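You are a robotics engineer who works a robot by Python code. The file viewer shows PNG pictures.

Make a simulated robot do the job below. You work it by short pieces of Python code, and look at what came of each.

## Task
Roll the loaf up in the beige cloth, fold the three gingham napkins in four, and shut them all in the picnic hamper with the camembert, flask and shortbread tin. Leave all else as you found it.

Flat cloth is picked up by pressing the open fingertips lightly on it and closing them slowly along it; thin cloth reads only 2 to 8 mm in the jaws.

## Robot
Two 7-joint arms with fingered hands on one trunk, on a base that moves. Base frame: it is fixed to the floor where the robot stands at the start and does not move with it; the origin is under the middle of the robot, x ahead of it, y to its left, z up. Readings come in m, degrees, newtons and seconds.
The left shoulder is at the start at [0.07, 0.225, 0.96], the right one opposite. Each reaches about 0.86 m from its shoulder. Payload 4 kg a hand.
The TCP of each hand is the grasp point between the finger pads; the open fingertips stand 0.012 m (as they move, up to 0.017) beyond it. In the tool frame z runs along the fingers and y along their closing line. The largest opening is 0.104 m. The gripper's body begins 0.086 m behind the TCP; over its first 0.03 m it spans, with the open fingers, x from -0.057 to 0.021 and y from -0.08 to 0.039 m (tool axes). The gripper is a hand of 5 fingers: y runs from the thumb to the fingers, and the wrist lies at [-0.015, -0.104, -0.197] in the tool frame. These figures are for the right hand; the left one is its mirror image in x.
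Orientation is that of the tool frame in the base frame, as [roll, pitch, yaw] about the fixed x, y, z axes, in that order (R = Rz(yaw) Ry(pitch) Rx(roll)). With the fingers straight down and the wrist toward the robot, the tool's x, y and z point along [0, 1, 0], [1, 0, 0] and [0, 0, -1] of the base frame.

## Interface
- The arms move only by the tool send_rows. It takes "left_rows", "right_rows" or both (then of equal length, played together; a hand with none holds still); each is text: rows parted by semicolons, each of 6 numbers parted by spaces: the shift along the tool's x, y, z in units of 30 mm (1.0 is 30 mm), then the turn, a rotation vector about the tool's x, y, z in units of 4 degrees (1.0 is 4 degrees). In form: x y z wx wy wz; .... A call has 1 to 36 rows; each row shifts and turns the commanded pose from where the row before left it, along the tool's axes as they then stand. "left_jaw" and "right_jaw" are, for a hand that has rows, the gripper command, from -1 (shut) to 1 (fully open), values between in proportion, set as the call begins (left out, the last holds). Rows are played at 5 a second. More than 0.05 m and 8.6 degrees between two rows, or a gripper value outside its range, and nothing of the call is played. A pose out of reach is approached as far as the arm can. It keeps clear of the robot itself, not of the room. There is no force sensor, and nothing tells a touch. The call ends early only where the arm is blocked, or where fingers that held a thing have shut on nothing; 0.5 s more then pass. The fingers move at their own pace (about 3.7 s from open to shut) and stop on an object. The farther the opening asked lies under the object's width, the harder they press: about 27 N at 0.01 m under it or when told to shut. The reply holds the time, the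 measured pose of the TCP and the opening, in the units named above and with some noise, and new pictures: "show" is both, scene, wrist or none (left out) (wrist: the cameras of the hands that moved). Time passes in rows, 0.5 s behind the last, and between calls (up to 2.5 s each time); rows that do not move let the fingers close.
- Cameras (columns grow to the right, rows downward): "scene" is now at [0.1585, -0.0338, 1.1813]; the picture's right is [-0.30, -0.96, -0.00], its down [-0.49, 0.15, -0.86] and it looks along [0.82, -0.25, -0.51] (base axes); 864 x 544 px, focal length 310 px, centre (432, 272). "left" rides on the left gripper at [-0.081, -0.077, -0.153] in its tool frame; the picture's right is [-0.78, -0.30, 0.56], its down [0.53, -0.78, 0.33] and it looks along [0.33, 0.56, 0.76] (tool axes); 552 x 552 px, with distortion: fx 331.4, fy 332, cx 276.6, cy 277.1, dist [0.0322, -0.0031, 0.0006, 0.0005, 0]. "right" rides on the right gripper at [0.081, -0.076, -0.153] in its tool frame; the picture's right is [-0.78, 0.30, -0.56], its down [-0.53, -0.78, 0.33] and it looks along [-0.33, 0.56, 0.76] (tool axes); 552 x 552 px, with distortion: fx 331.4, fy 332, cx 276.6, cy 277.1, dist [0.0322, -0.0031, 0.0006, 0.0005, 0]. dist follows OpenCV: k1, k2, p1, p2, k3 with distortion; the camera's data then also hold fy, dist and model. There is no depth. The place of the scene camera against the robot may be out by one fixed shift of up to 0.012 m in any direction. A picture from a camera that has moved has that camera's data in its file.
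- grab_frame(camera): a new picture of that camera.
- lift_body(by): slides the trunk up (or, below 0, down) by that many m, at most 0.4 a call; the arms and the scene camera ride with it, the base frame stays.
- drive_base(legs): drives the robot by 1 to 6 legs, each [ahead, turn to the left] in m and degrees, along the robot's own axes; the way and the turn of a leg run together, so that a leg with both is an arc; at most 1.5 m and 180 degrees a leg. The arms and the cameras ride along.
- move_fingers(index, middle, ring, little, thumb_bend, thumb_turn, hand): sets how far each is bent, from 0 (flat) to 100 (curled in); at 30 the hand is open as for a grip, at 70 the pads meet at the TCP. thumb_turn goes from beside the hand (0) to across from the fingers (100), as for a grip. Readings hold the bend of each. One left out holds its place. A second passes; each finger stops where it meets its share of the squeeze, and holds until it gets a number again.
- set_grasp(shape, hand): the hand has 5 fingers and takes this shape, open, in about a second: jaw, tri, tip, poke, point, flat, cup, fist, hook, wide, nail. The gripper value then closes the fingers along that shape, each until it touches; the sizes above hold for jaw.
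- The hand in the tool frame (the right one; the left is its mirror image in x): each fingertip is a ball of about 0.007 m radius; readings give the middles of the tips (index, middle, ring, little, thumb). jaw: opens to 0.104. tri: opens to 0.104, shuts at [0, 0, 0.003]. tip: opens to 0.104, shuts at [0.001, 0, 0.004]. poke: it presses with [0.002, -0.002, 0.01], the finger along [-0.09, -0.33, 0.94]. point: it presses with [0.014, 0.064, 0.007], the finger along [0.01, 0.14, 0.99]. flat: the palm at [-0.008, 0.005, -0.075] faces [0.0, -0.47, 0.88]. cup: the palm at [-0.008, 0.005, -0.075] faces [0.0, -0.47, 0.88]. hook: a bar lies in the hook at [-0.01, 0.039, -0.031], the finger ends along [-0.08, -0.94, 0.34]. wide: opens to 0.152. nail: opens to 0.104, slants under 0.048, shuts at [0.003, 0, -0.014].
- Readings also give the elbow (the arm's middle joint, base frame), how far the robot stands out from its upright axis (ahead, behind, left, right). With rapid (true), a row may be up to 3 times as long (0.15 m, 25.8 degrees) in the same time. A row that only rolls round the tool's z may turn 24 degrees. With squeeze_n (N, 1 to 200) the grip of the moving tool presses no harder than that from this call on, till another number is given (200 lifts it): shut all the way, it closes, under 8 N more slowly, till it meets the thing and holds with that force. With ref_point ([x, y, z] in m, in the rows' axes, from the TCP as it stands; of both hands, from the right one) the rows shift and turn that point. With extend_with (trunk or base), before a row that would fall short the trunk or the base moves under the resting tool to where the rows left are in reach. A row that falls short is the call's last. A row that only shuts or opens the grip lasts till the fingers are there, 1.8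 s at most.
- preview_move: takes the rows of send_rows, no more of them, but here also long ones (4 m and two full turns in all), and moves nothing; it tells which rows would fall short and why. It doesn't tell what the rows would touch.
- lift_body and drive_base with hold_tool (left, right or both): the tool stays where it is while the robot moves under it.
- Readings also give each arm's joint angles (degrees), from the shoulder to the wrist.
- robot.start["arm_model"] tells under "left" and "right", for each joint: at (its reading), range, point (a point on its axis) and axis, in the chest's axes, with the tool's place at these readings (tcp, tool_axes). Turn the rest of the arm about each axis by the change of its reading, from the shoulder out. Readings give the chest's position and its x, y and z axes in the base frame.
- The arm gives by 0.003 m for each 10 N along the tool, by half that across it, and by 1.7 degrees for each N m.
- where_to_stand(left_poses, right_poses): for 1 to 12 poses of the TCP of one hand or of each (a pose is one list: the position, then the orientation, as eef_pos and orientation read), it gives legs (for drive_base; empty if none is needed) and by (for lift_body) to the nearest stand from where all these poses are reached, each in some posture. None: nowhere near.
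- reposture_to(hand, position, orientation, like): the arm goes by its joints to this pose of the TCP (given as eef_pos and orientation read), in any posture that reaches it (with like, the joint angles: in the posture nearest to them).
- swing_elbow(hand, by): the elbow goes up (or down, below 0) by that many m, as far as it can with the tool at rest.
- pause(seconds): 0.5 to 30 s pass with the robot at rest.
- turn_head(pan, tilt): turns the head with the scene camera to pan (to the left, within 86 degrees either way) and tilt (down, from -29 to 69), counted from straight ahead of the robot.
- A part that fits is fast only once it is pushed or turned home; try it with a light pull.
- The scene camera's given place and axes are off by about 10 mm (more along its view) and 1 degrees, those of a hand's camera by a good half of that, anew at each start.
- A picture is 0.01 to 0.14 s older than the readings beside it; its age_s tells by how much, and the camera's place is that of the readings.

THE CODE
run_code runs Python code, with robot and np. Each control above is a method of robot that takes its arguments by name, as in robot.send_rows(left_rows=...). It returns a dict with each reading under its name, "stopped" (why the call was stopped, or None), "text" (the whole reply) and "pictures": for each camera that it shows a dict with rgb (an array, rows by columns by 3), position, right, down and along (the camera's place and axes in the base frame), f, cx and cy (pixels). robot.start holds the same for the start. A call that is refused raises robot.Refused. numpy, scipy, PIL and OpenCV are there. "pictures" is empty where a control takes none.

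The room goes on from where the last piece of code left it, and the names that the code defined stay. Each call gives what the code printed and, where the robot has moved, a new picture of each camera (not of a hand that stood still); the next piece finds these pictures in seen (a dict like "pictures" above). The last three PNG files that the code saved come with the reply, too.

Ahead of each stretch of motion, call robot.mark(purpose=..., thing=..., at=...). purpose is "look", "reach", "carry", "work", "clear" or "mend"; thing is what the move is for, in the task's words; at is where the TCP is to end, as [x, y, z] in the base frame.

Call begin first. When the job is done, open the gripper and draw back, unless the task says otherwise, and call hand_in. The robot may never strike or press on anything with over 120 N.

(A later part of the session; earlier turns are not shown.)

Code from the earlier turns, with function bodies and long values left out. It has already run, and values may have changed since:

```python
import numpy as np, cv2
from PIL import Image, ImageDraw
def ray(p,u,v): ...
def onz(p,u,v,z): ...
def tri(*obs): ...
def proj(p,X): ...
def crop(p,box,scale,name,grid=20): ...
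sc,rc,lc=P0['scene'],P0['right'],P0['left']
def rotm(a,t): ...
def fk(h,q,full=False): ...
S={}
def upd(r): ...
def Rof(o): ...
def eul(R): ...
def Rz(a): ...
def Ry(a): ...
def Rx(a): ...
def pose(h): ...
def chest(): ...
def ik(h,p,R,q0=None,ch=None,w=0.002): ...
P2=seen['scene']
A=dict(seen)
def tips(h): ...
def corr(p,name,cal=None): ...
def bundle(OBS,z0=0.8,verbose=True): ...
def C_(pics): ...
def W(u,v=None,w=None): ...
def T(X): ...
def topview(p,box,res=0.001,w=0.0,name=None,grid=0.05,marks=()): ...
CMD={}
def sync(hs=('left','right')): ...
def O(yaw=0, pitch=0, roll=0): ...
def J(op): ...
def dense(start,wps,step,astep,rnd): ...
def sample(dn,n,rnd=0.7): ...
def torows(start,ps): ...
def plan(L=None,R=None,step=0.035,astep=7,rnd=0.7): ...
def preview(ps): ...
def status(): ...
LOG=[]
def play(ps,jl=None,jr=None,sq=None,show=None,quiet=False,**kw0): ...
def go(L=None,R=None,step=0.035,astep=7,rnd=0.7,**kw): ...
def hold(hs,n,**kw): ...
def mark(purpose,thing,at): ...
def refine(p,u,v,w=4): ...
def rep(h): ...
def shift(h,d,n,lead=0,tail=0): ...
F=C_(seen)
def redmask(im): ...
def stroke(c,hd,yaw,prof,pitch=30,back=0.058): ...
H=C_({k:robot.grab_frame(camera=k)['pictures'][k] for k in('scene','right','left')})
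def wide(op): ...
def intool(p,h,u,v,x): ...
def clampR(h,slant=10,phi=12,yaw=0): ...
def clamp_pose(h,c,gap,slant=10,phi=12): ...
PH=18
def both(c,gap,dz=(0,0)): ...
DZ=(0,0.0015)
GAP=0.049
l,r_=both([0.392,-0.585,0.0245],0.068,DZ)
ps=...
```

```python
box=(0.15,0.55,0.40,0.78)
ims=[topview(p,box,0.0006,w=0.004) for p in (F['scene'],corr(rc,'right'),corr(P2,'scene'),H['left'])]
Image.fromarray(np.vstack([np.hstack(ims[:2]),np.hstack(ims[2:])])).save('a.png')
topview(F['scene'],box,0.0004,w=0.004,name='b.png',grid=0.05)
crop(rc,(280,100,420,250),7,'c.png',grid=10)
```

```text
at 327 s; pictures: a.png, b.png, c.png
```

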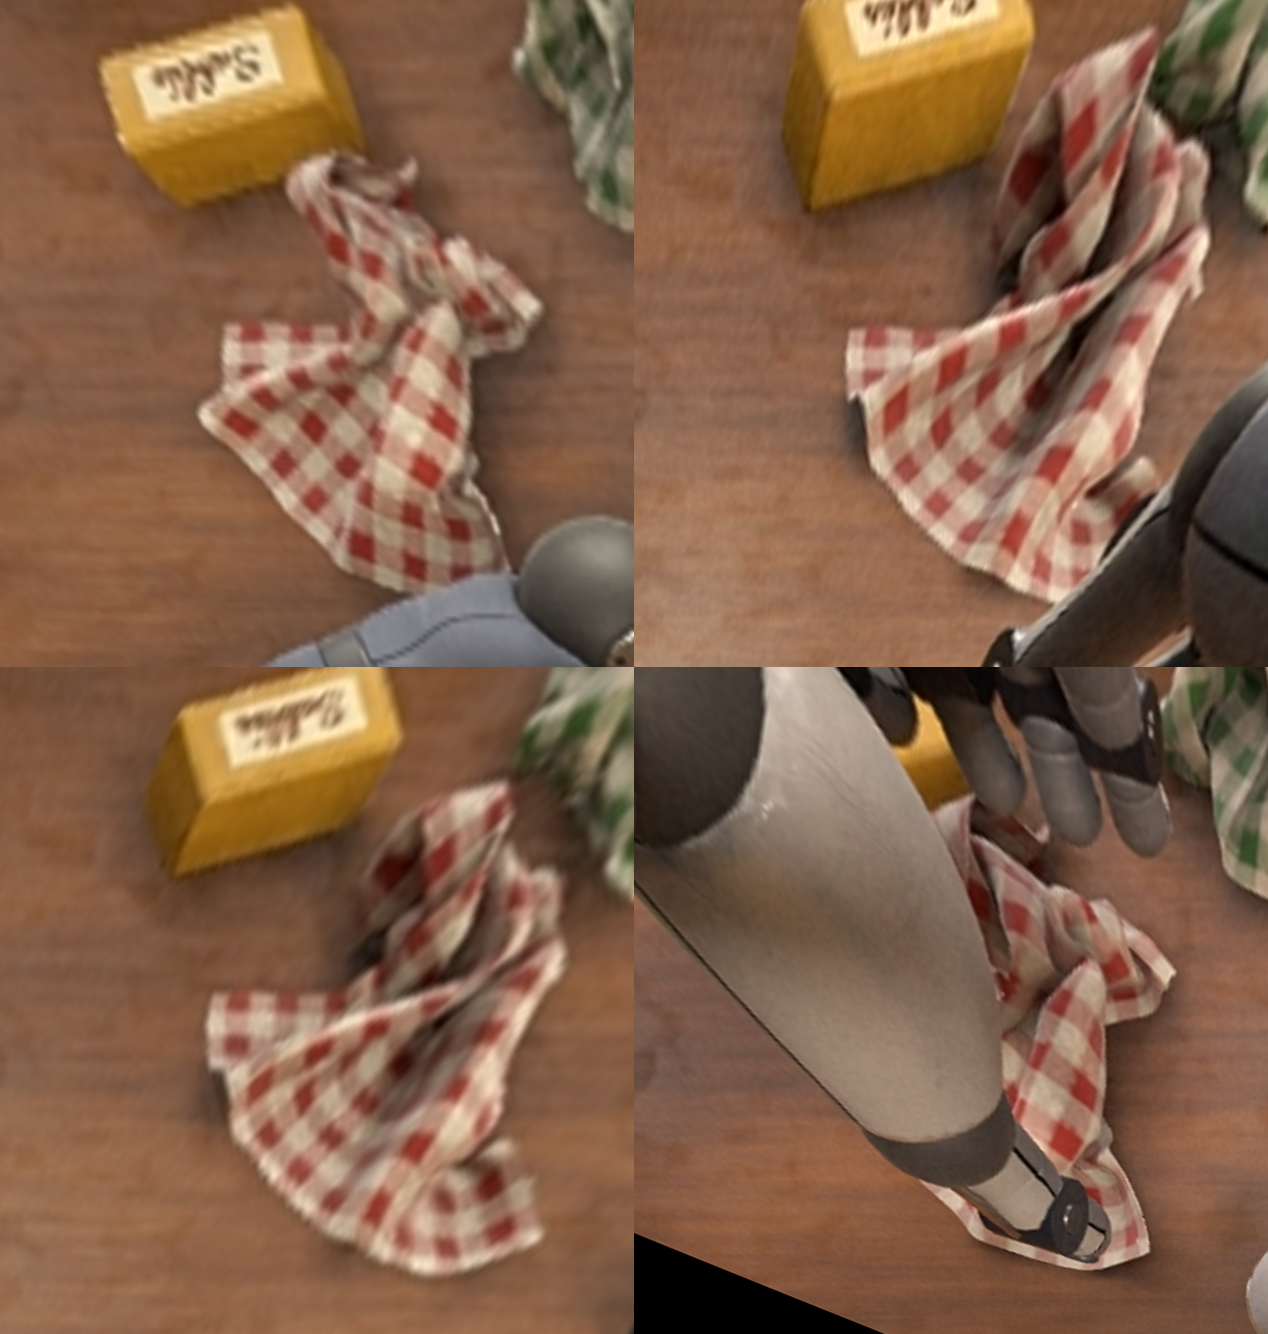

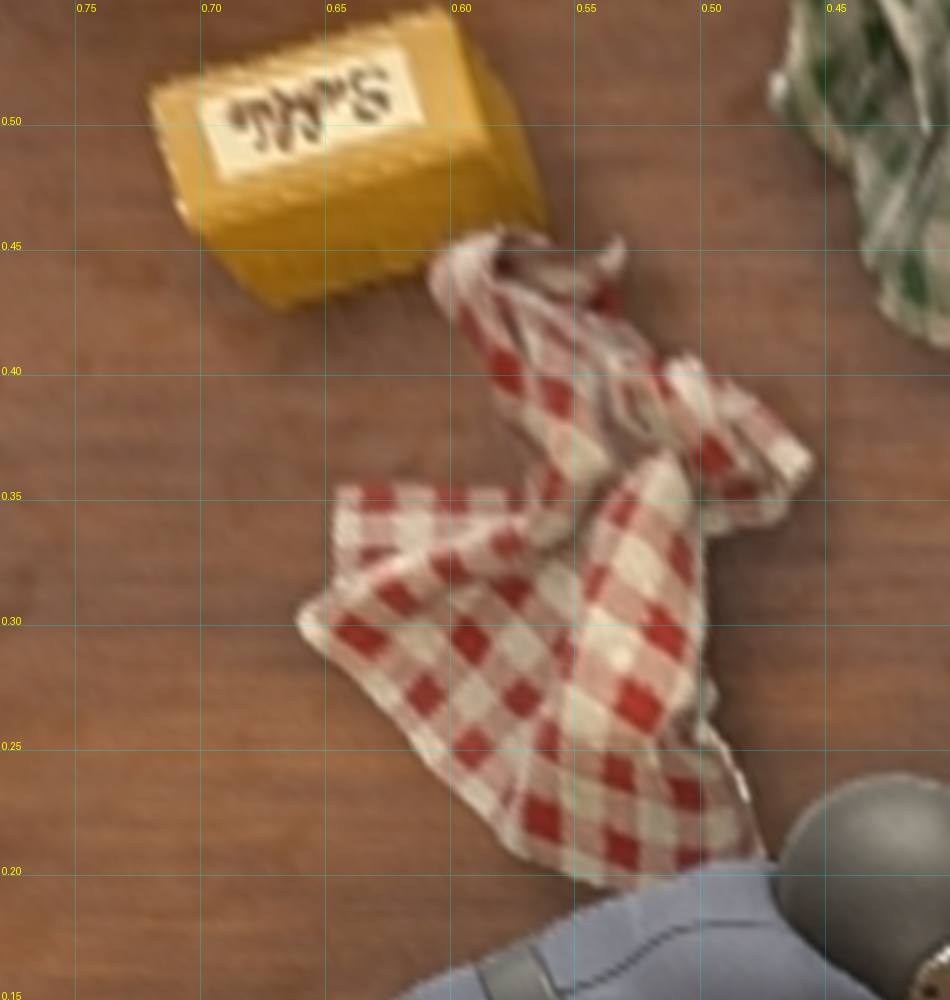

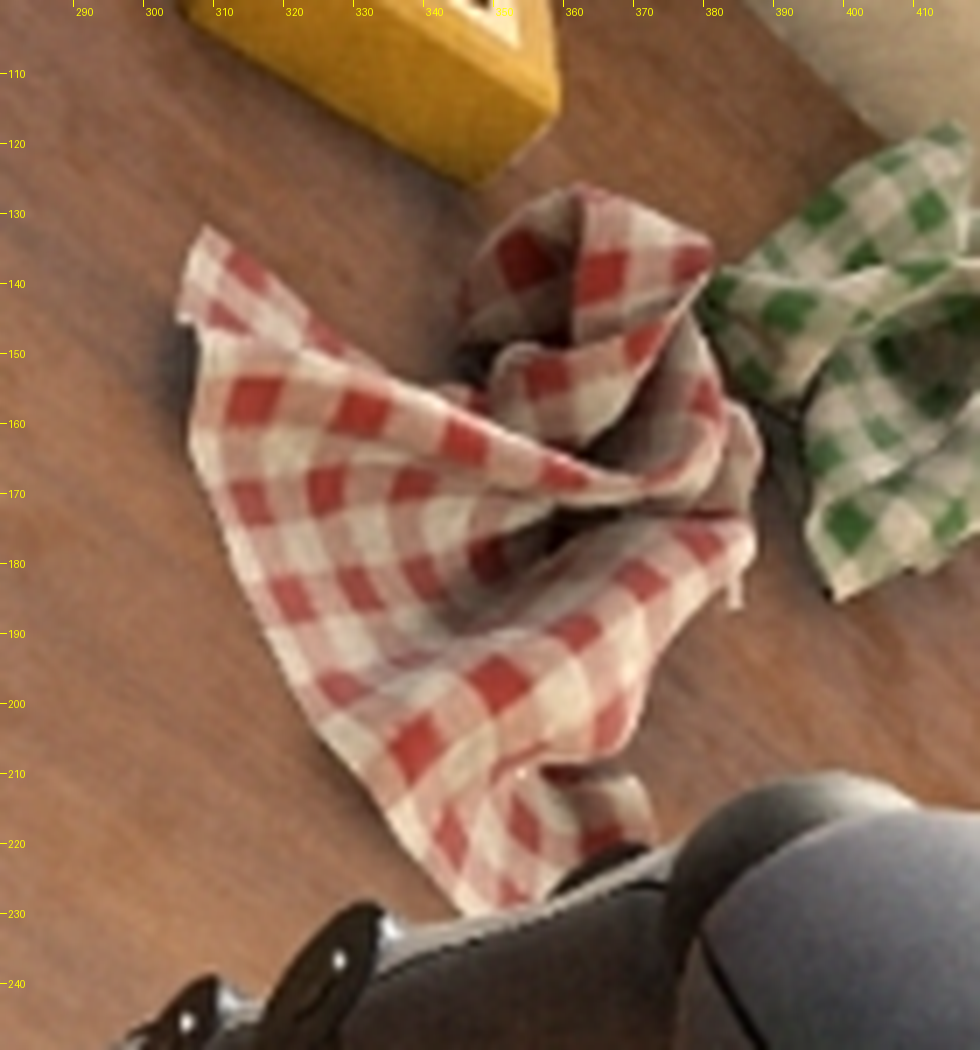

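```python
mark('reach','red gingham napkin, near corner',W(0.215,0.485,0.012))
ps=plan(L=[(W(0.20,0.50,0.10),O(10,0))],R=[(W(0.15,-0.17,0.17),O(20,10))]);print(preview(ps)[:40]);play(ps,jl=0.06,jr=0.06)
def pics(*ks):
    return C_({k:robot.grab_frame(camera=k)['pictures'][k] for k in (ks or('scene','left','right'))})
N=pics();N1=N
topview(N['left'],(0.15,0.45,0.38,0.70),0.0003,w=0.002,name='a.png',grid=0.02)
crop(N['left'],(150,150,450,450),3.5,'b.png')
```

```text
right hand would fall short: row 3, 4, 5
left T [0.1928 0.4205 0.1648] err [-0.0072 -0.0795  0.0648] ang 8.1 open 0.0609 q [88.8, 92.4, -97.3, 134.8, 48.1, -56.9, 59.5]
right T [ 0.1819 -0.2112  0.1955] err [ 0.0319 -0.0412  0.0255] ang 12.6 open 0.06 q [58.9, 87.8, -62.7, 143.8, 46.9, -60.2, 60.0]
t 328.5 chest [-0.2455  0.0637  0.3878] stopped None
at 328 s; pictures: scene, right, left, a.png, b.png
```

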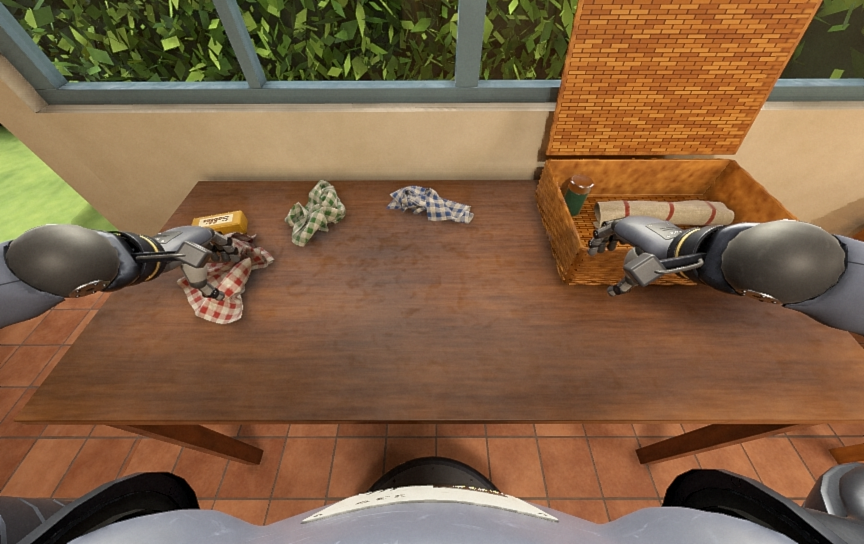

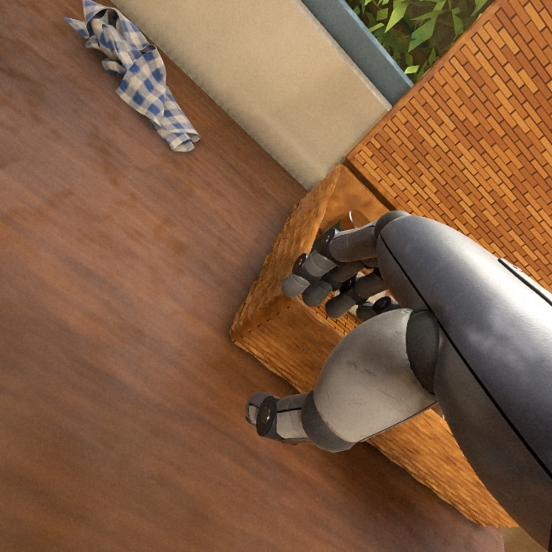

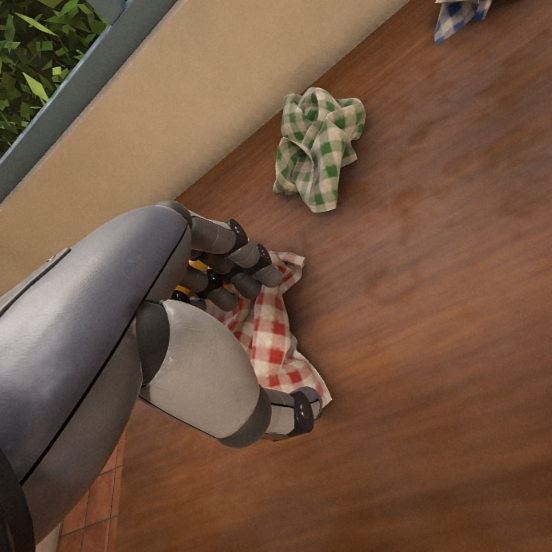

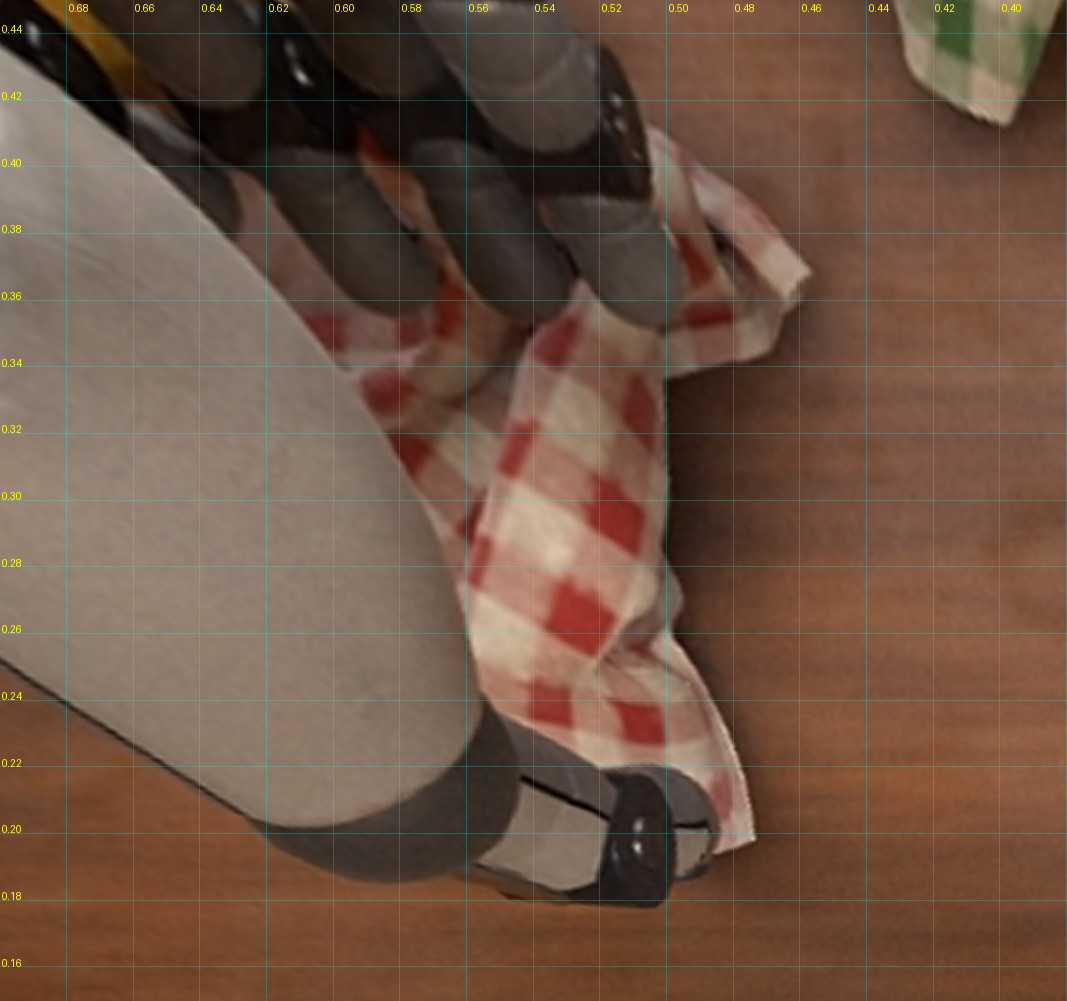

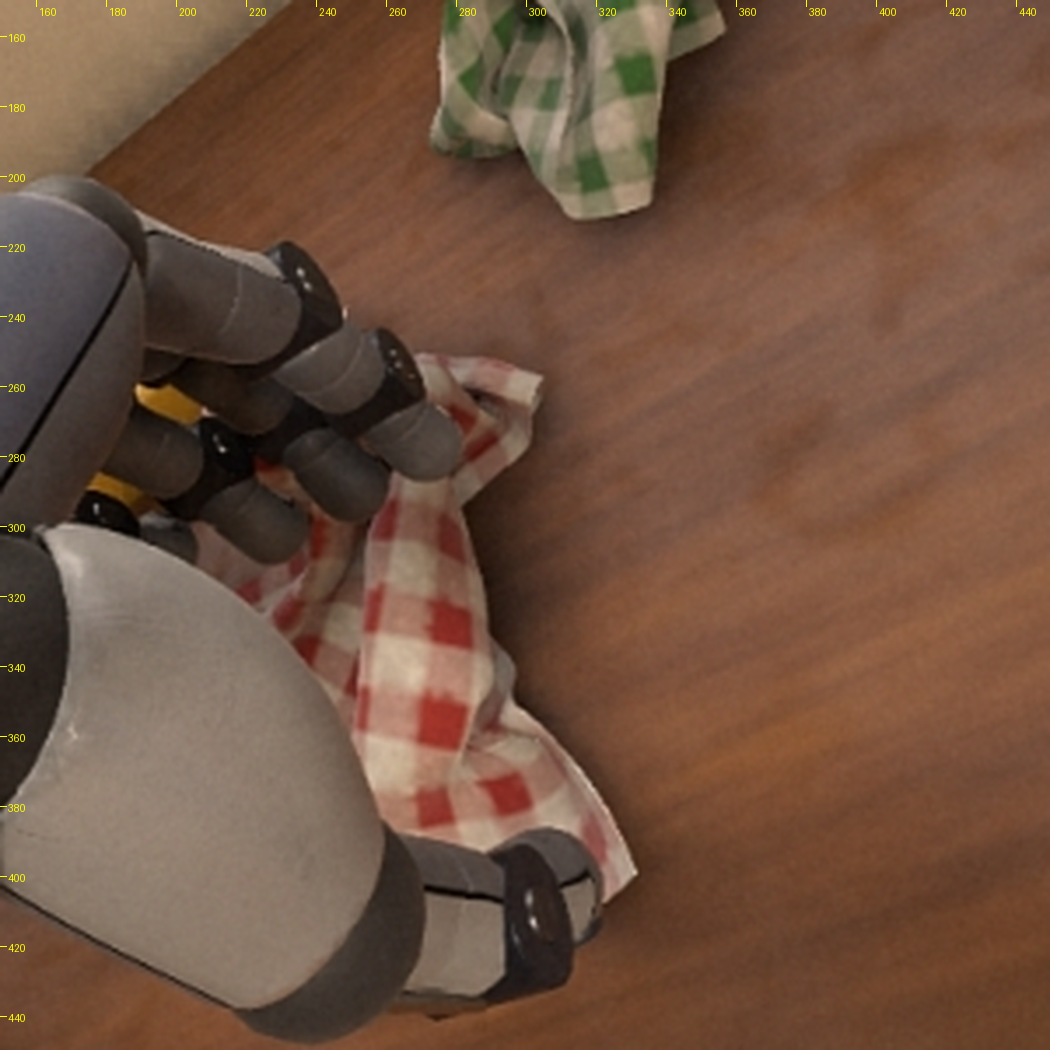

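```python
print(LOG[-1][:300])
sync()
_play=play
def play(ps,check=True,**kw):
    if check and len(next(iter(ps.values())))<=36:
        t=preview(ps)
        if not t.startswith('every row is in reach'): raise RuntimeError('preview: '+t[:600])
    r=_play(ps,**kw)
    for h in ps:
        if np.linalg.norm(pose(h)[0]-CMD[h][0])>0.014:
            print('SHORT',r['text'][:200]);sync(ps.keys());raise RuntimeError('short')
    return r
crop(N['scene'],(165,225,285,335),8,'a.png',grid=10)
crop(N['left'],(230,230,350,430),5,'b.png',grid=10)
```

```text
time: 328.5
left_eef_pos: [0.7262, -0.6554, 0.9648]
left_orientation: [174.1, 0.4, 99.8]
left_opening: 0.0609
left_shape: jaw
left_bend: [47.0, 45.0, 46.0, 47.0, 47.0, 100.0]
left_fingertips: [[-0.0067, 0.0368, 0.0043], [0.0108, 0.0395, 0.0036], [0.0277, 0.0398, 0.0001], [0.0416, 0.04, -0.0119], [-0
at 328 s; pictures: a.png, b.png
```

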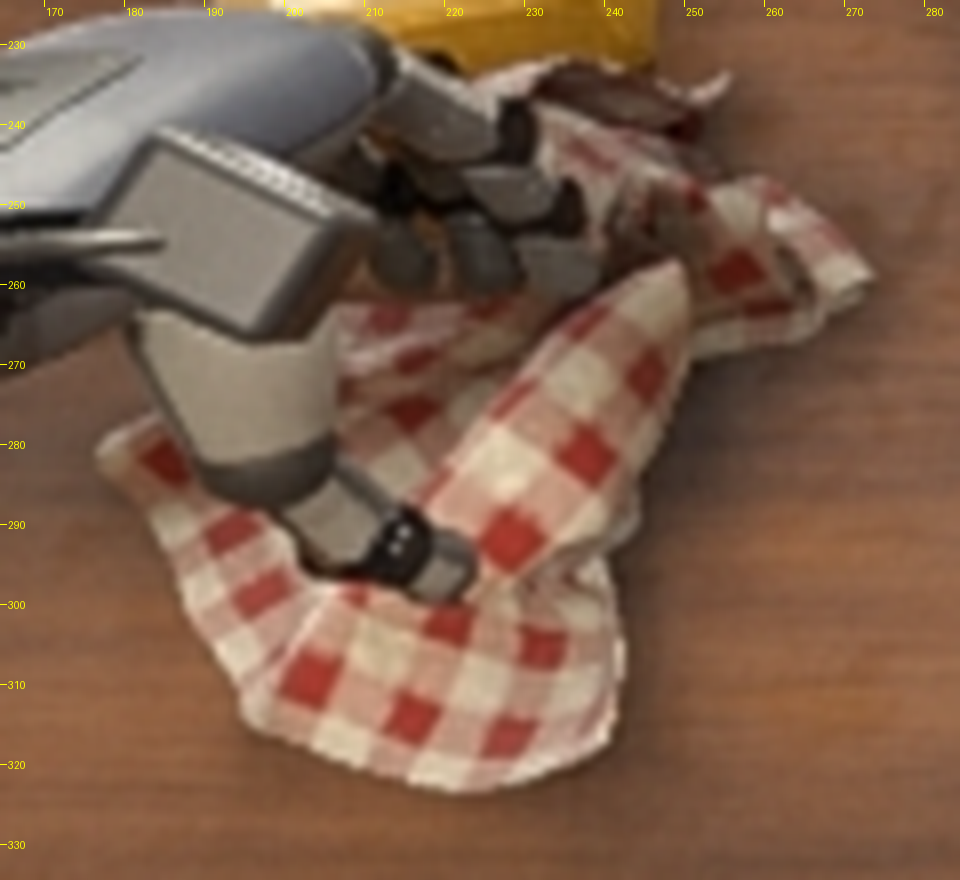

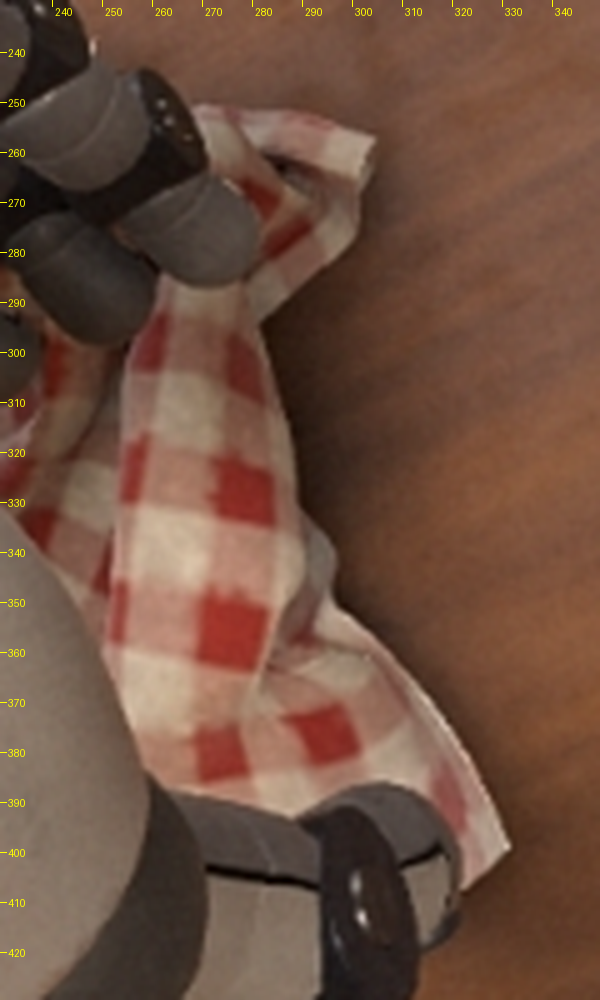

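```python
def T3(*ob):
    X,e=tri(*ob);return T(X).round(4),e
p2=corr(P2,'scene');s0c=corr(sc,'scene');a=C_(A)
print('B',T3((N['left'],331.5,399),(N['scene'],240.5,317),(p2,295.5,296),(s0c,575.5,247),(a['left'],306.5,290)))
print('red sq2',T3((N['left'],294,376.5),(N['scene'],232.5,305.5)))
print('A',T3((p2,209,335),(corr(rc,'right'),309,132),(s0c,483.5,242)))
def ov(p,box,scale,name,pts,grid=10):
    crop(p,box,scale,name,grid);I=Image.open(name);d=ImageDraw.Draw(I)
    for i,X in enumerate(pts):
        u,v=proj(p,W(X))[0];x=(u+.5-box[0])*scale;y=(v+.5-box[1])*scale
        d.ellipse([x-4,y-4,x+4,y+4],outline=(0,255,255));d.text((x+6,y-6),str(i),fill=(0,255,255))
    I.save(name)
crop(p2,(250,270,310,335),14,'a.png',grid=5);crop(s0c,(535,220,590,265),16,'b.png',grid=5)
```

```text
B (array([0.1948, 0.4665, 0.0186]), [0.0013, 0.0014, 0.001, 0.0008, 0.0011])
red sq2 (array([ 0.2356,  0.5097, -0.0017]), [0.0012, 0.0012])
A (array([ 0.3563,  0.6497, -0.0009]), [0.0019, 0.0017, 0.0016])
at 328 s; pictures: a.png, b.png
```

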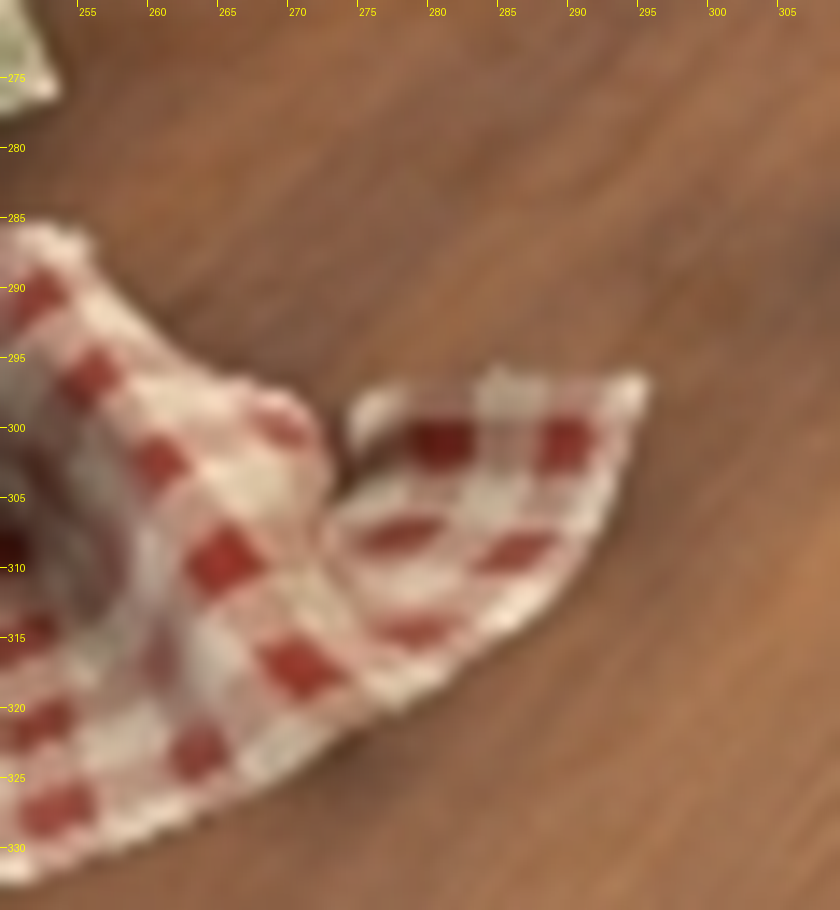

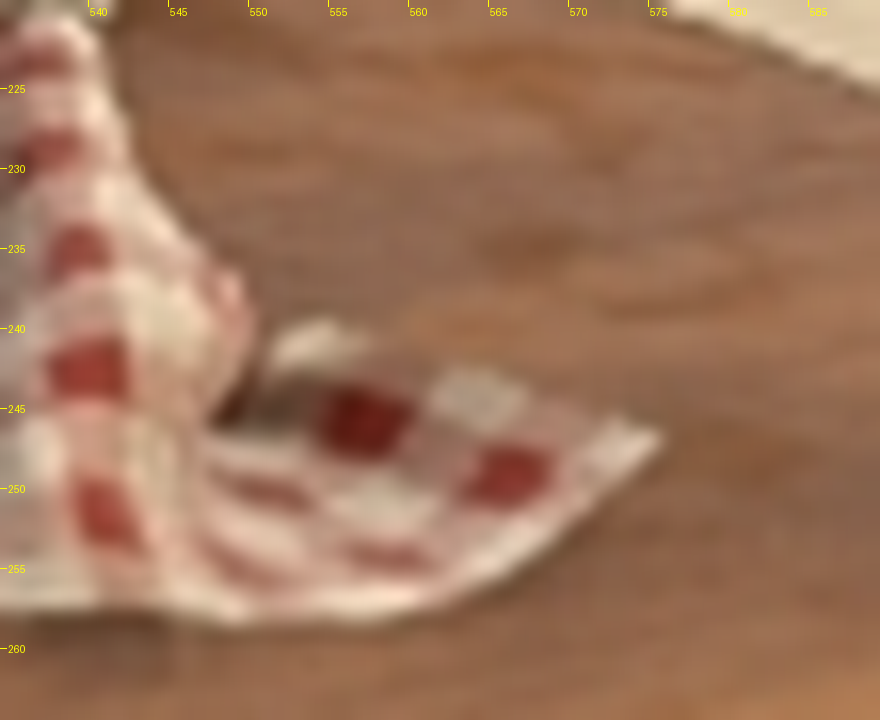

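```python
r=upd(robot.lift_body(by=0.13,hold_tool='both'));sync()
mark('reach','red gingham napkin, near corner',W(0.203,0.488,0.0145))
go(L=[(W(0.20,0.478,0.08),O(-60,0)),(W(0.203,0.487,0.045),O(-72,0),0.015)],R=[(W(0.15,-0.17,0.17),O(20,10))],jl=0.054,astep=8)
N=pics('left')
crop(N['left'],(150,200,420,470),4,'b.png')
print(T(tips('left')))
print(T3((N['left'],0,0),(N1['left'],331.5,399)),proj(N['left'],W(0.1948,0.4665,0.0186)))
```

```text
left T [0.2027 0.4867 0.0461] err [-0.0003 -0.0003  0.0011] ang 0.4 open 0.0534 q [60.4, 67.3, -101.0, 71.0, 141.4, -46.7, -102.8]
right T [ 0.1493 -0.1701  0.1706] err [-0.0007 -0.0001  0.0006] ang 0.4 open 0.06 q [39.1, 79.5, -78.8, 137.2, 7.7, -44.0, 69.9]
t 333.9 chest [-0.2454  0.0635  0.5174] stopped None
[[0.2074 0.4524 0.0422]
 [0.2242 0.4575 0.0426]
 [0.2404 0.4612 0.0453]
 [0.2545 0.4642 0.0589]
 [0.1921 0.5202 0.044 ]]
(array([0.1696, 0.4149, 0.179 ]), [0.0265, 0.0265]) [[313.044  308.1492]]
at 334 s; pictures: scene, right, left, b.png
```

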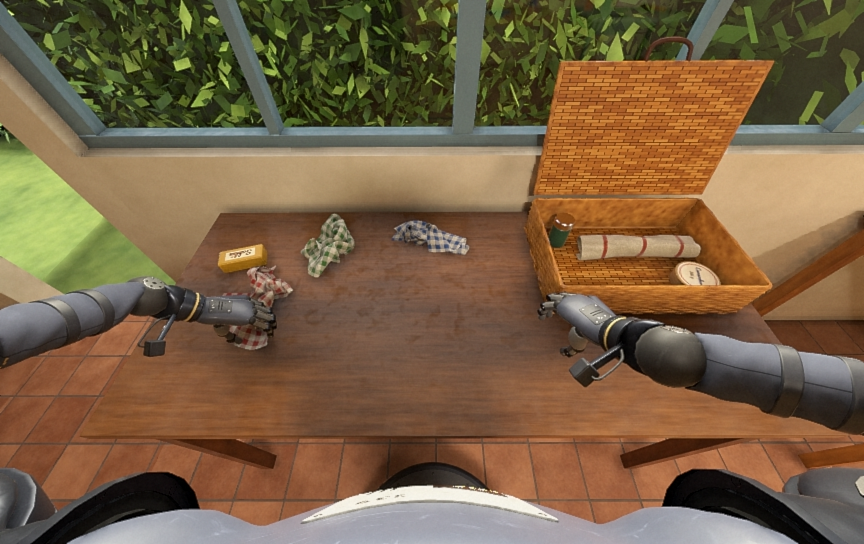

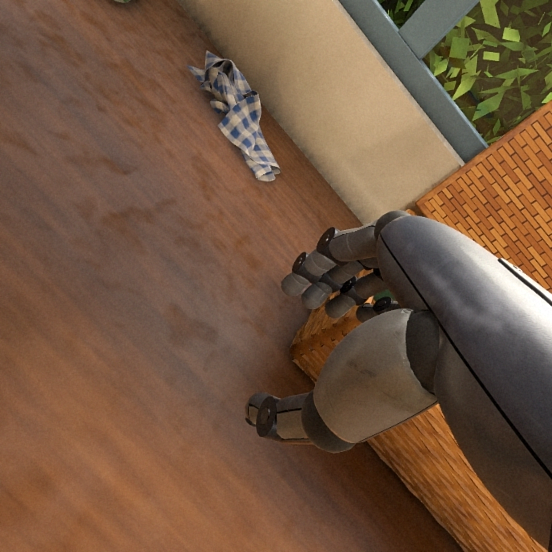

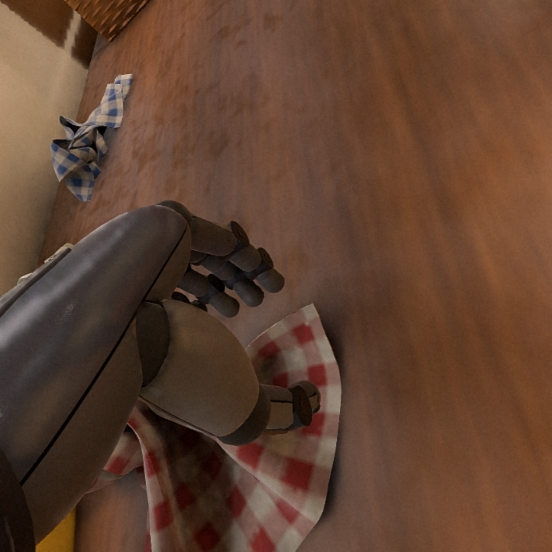

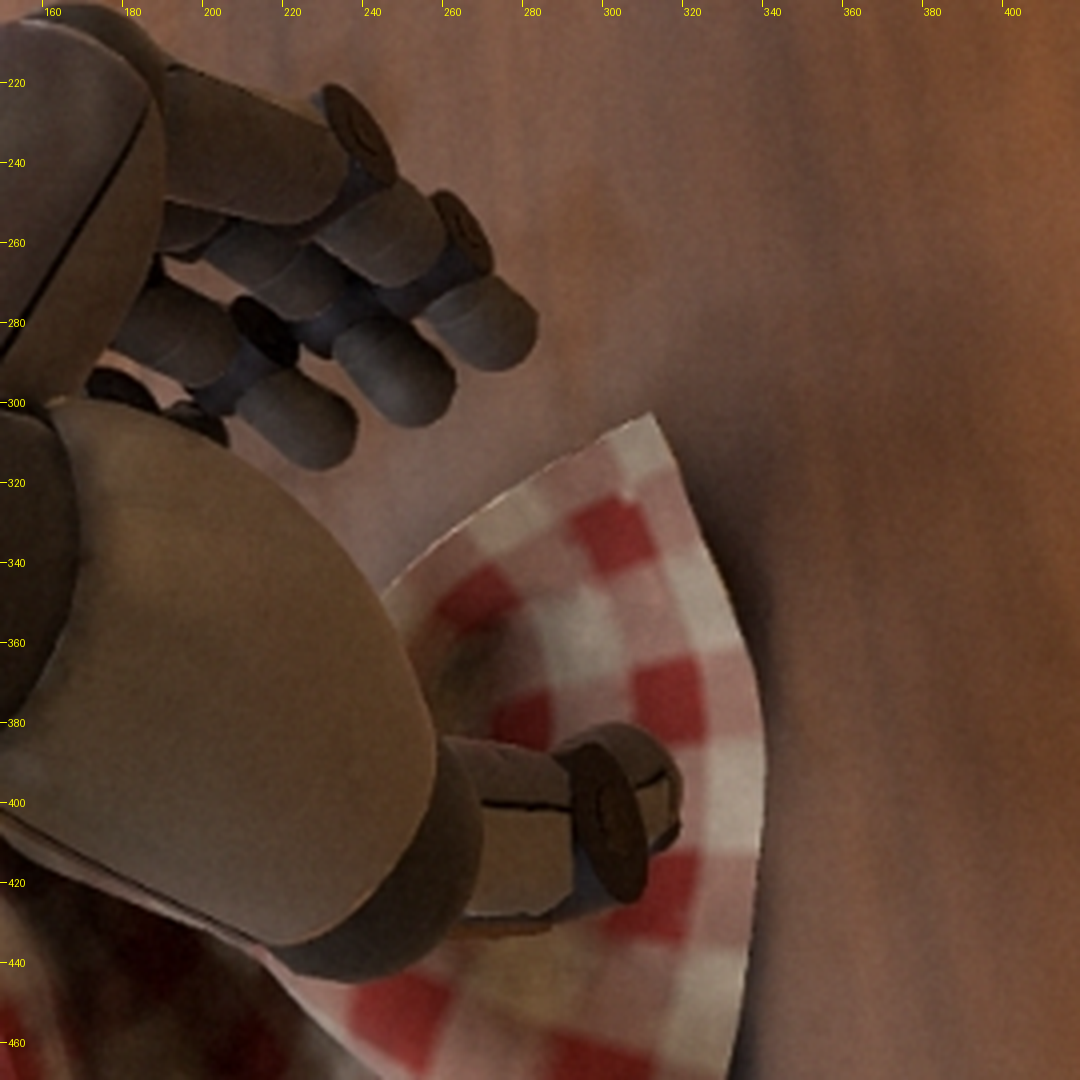

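```python
print('B',T3((N['left'],312,302.5),(N1['left'],331.5,399),(N1['scene'],240.5,317),(p2,295.5,296),(s0c,575.5,247)))
print('B',T3((N['left'],312,302.5),(N1['left'],331.5,399)))
print('sq1',T3((N['left'],302,333),(p2,290,301),(s0c,566.5,249.3)))
print('sq along edge',T3((N['left'],316,375),(p2,286.5,309),(N1['scene'],228,316.5)))
print('sq side',T3((N['left'],268,349),(p2,281,301),(s0c,557,246)))
```

```text
B (array([0.1947, 0.4653, 0.0188]), [0.0024, 0.0017, 0.0007, 0.0018, 0.0007])
B (array([0.1924, 0.4645, 0.0232]), [0.0004, 0.0004])
sq1 (array([0.2117, 0.4773, 0.0052]), [0.0008, 0.0015, 0.0009])
sq along edge (array([ 0.2076,  0.5056, -0.0015]), [0.0021, 0.0016, 0.0013])
sq side (array([0.2413, 0.4826, 0.003 ]), [0.0006, 0.0012, 0.0008])
at 334 s; pictures: none, as the robot has not moved
```

```python
go(L=[(W(0.2035,0.4835,0.0135),O(-72,-1.5),0.01)],rnd=0.5,quiet=True)
hold(['left'],10,jl=0.0,sq=12)
rep('left')
N=pics('left');crop(N['left'],(180,230,400,450),4.5,'b.png')
```

```text
left T [0.2031 0.4838 0.0149] err [-0.0004  0.0003  0.0014] ang 0.2 open 0.0 q [58.7, 63.3, -103.2, 66.6, 143.9, -44.7, -105.4]
right T [ 0.1493 -0.1701  0.1708] err [-0.0007 -0.0001  0.0008] ang 0.4 open 0.06 q [39.2, 79.5, -78.7, 137.3, 7.9, -44.1, 69.8]
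t 339.1 chest [-0.2456  0.0634  0.5167] stopped None
left cmd w 0.0135 meas [0.2031 0.4838 0.0149] tips w [0.0107 0.0103 0.0147 0.0272 0.0108] tips y [ 0.0024  0.0016 -0.0001  0.0023 -0.0068] open 0.0 ang 0.2
at 339 s; pictures: scene, left, b.png
```

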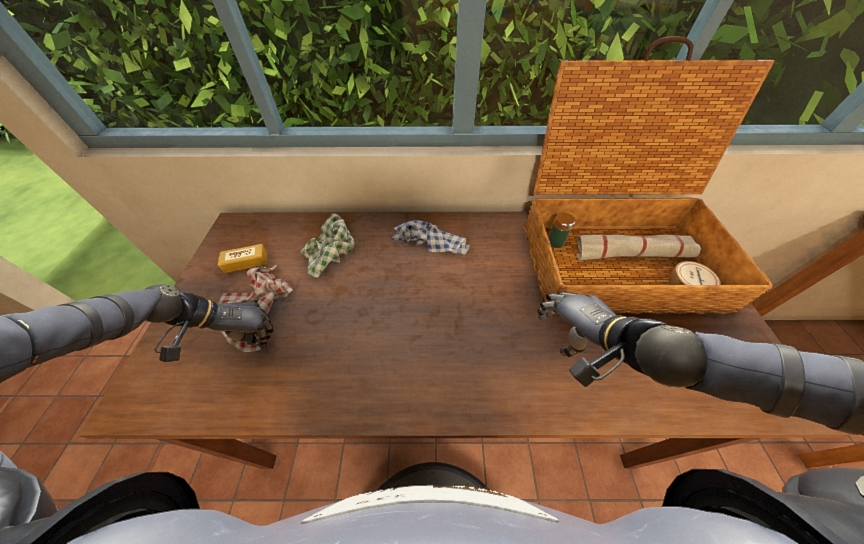

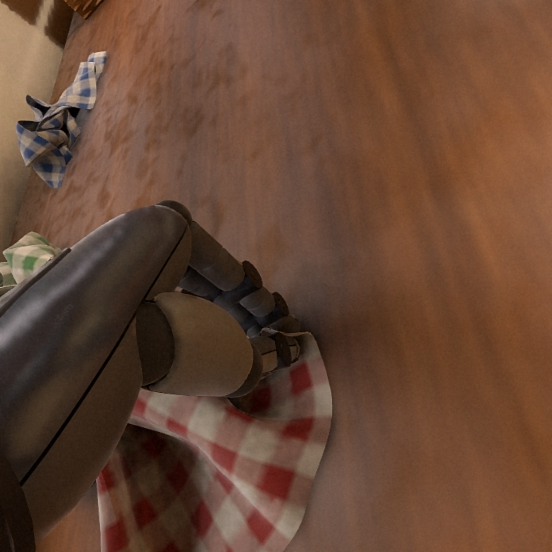

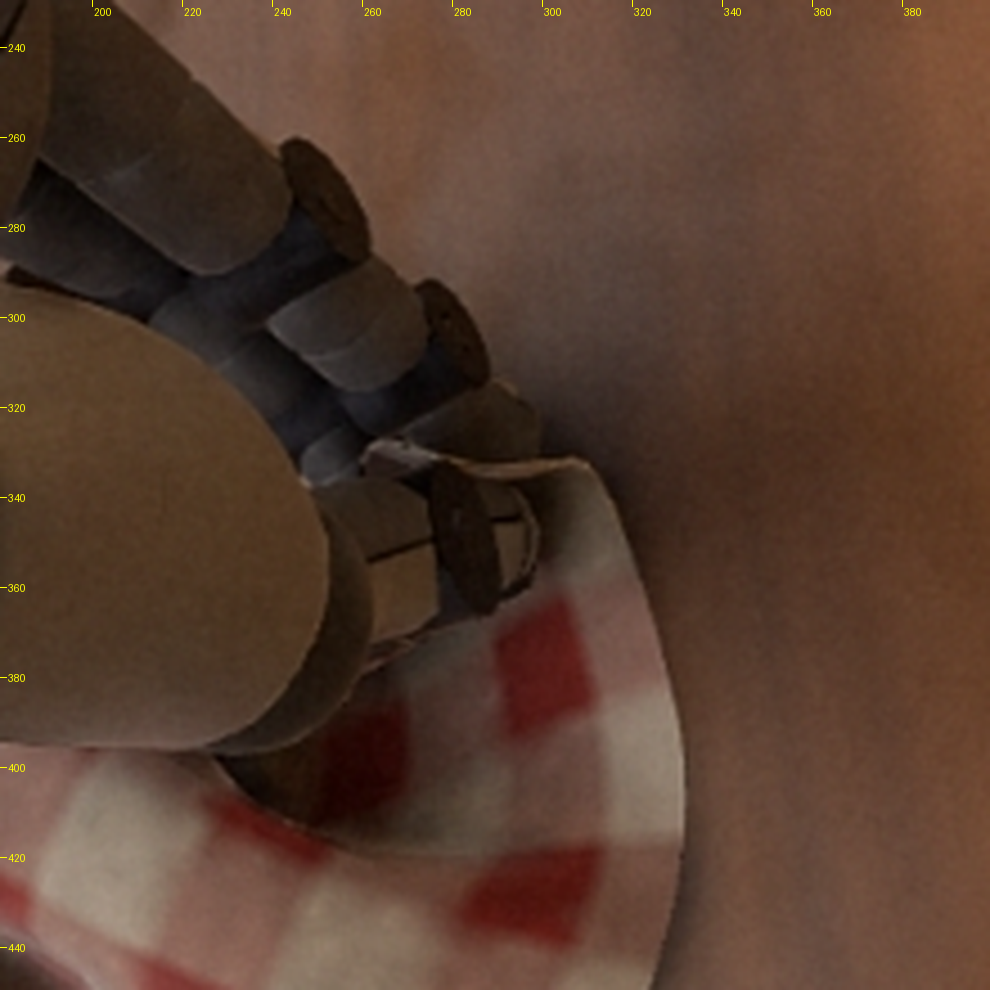

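```python
mark('carry','red gingham napkin, hang it from its corner',W(0.24,0.16,0.46))
go(L=[(W(0.2035,0.485,0.05),O(-72,0),0.012),(W(0.215,0.48,0.14),O(-72,3),0.022)]);rep('left')
```

```text
left T [0.2149 0.4804 0.1414] err [-0.0001  0.0004  0.0014] ang 0.2 open 0.0 q [72.3, 74.6, -101.4, 80.6, 136.8, -53.0, -92.5]
right T [ 0.1497 -0.17    0.171 ] err [-0.0003  0.      0.001 ] ang 0.3 open 0.06 q [38.9, 79.3, -78.8, 137.0, 7.4, -43.9, 70.1]
t 341.7 chest [-0.2455  0.0635  0.5194] stopped None
left cmd w 0.1400 meas [0.2149 0.4804 0.1414] tips w [0.1374 0.1369 0.1412 0.154  0.137 ] tips y [ 0.0024  0.0016 -0.0001  0.0023 -0.0074] open 0.0 ang 0.2
at 342 s; pictures: scene, left
```

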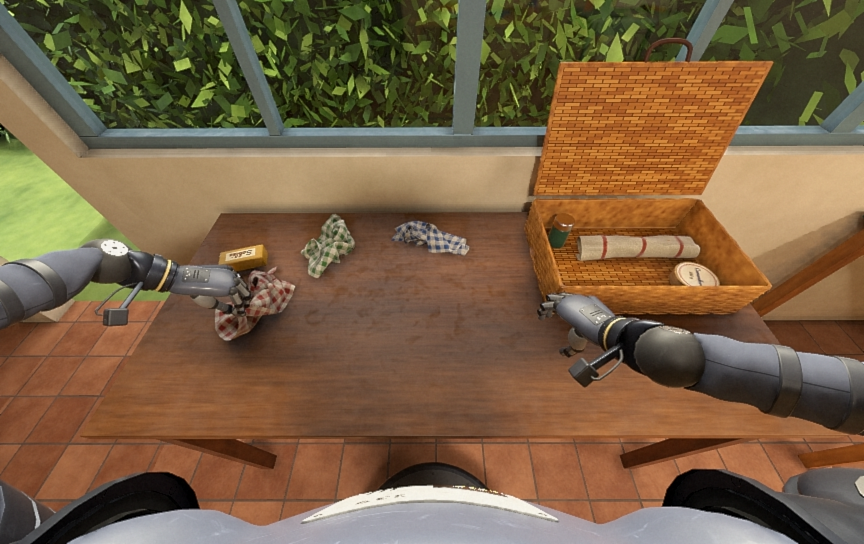

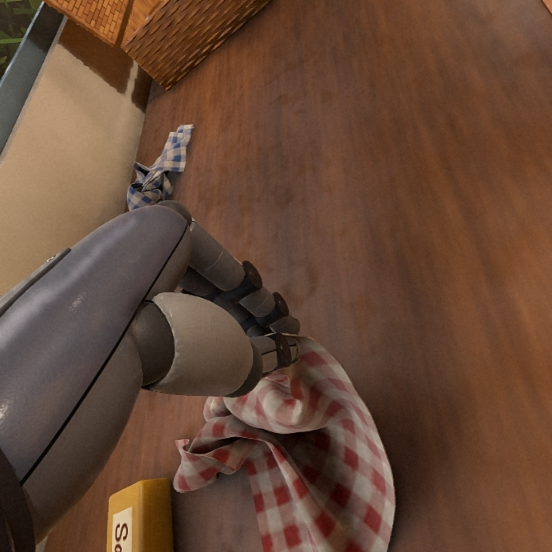

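```python
go(L=[(W(0.235,0.47,0.26),O(-72,10)),(W(0.24,0.36,0.37),O(-70,18)),(W(0.24,0.20,0.385),O(-68,20))],step=0.03,rnd=1.0,quiet=True)
r=upd(robot.lift_body(by=0.08,hold_tool='right'));sync()
r=upd(robot.pause(seconds=1.5));status()
N=pics();crop(N['scene'],(250,180,470,420),4,'a.png')
```

```text
left T [0.2393 0.1989 0.4653] err [0.     0.0001 0.0006] ang 0.0 open 0.0 q [98.0, 65.3, -96.3, 115.6, 119.7, -36.8, -31.8]
right T [ 0.1497 -0.17    0.1705] err [ 0.0003 -0.0002  0.0007] ang 0.1 open 0.06 q [31.8, 72.1, -82.1, 125.7, -7.8, -39.1, 78.4]
t 349.0 chest [-0.2456  0.0634  0.5972] stopped None
at 349 s; pictures: scene, left, a.png
```

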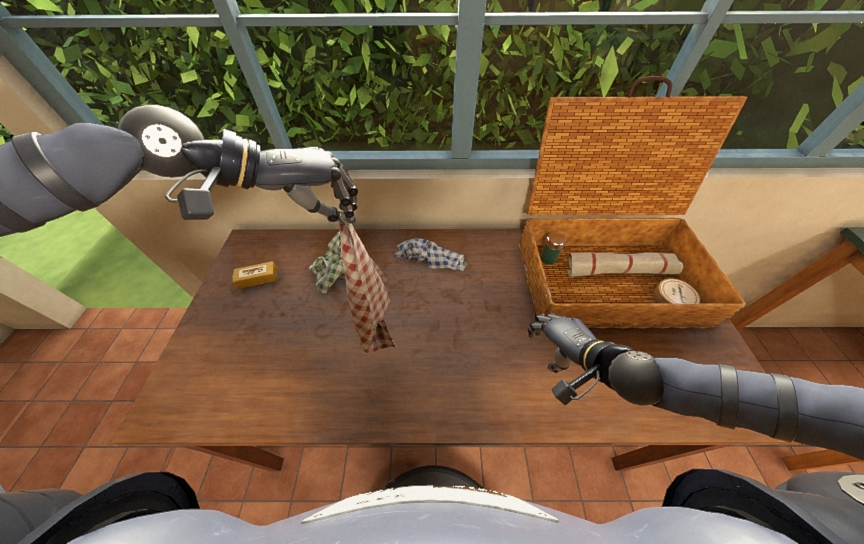

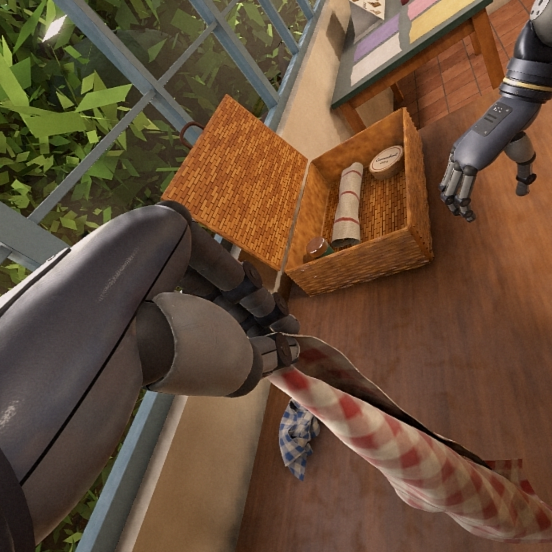

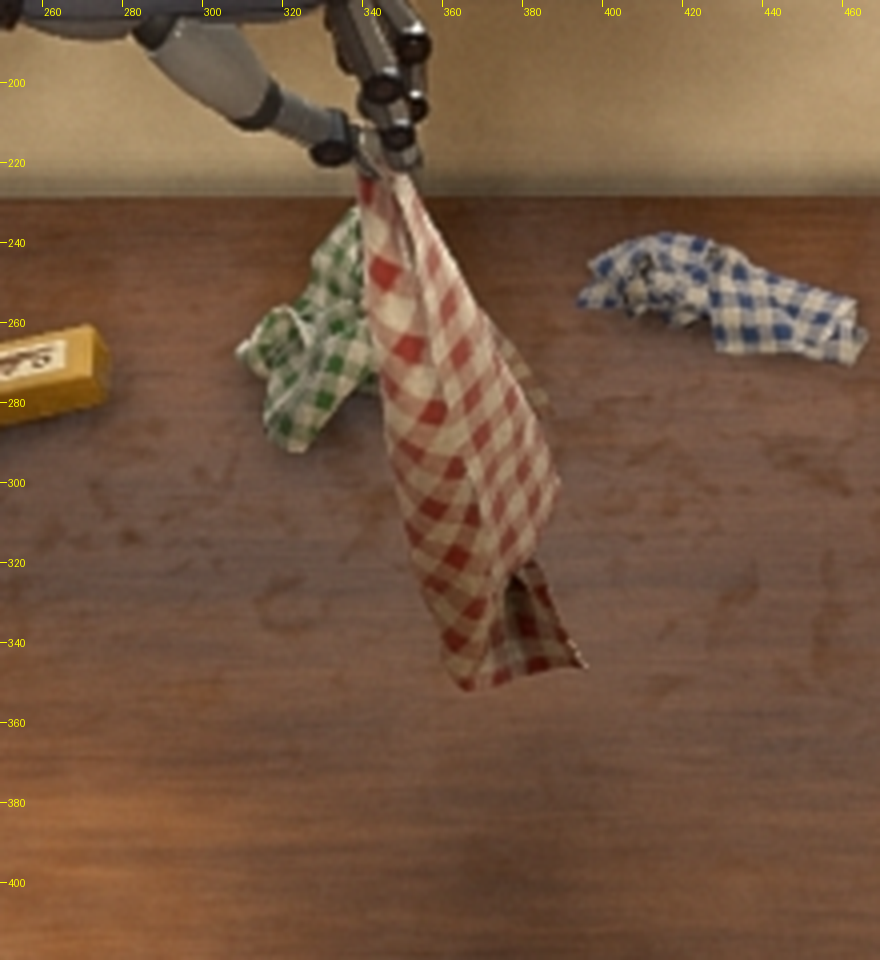

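```python
mark('reach','red gingham napkin, second corner',W(0.22,0.13,0.19))
go(R=[(W(0.19,-0.04,0.19),O(-5,0,75))],jr=0.05,astep=8)
N=pics();crop(N['scene'],(300,200,470,380),5,'a.png',grid=10);crop(N['right'],(0,0,552,552),2,'b.png')
```

```text
left T [0.2394 0.1988 0.4655] err [ 0.0001 -0.      0.0008] ang 0.0 open 0.0 q [98.0, 65.3, -96.4, 115.6, 119.6, -36.8, -31.9]
right T [ 0.1904 -0.041   0.192 ] err [ 0.0004 -0.001   0.002 ] ang 0.3 open 0.0496 q [-1.2, 45.5, -40.6, 98.7, -9.4, 13.3, 122.1]
t 351.9 chest [-0.2456  0.0633  0.5982] stopped None
at 352 s; pictures: scene, right, a.png, b.png
```

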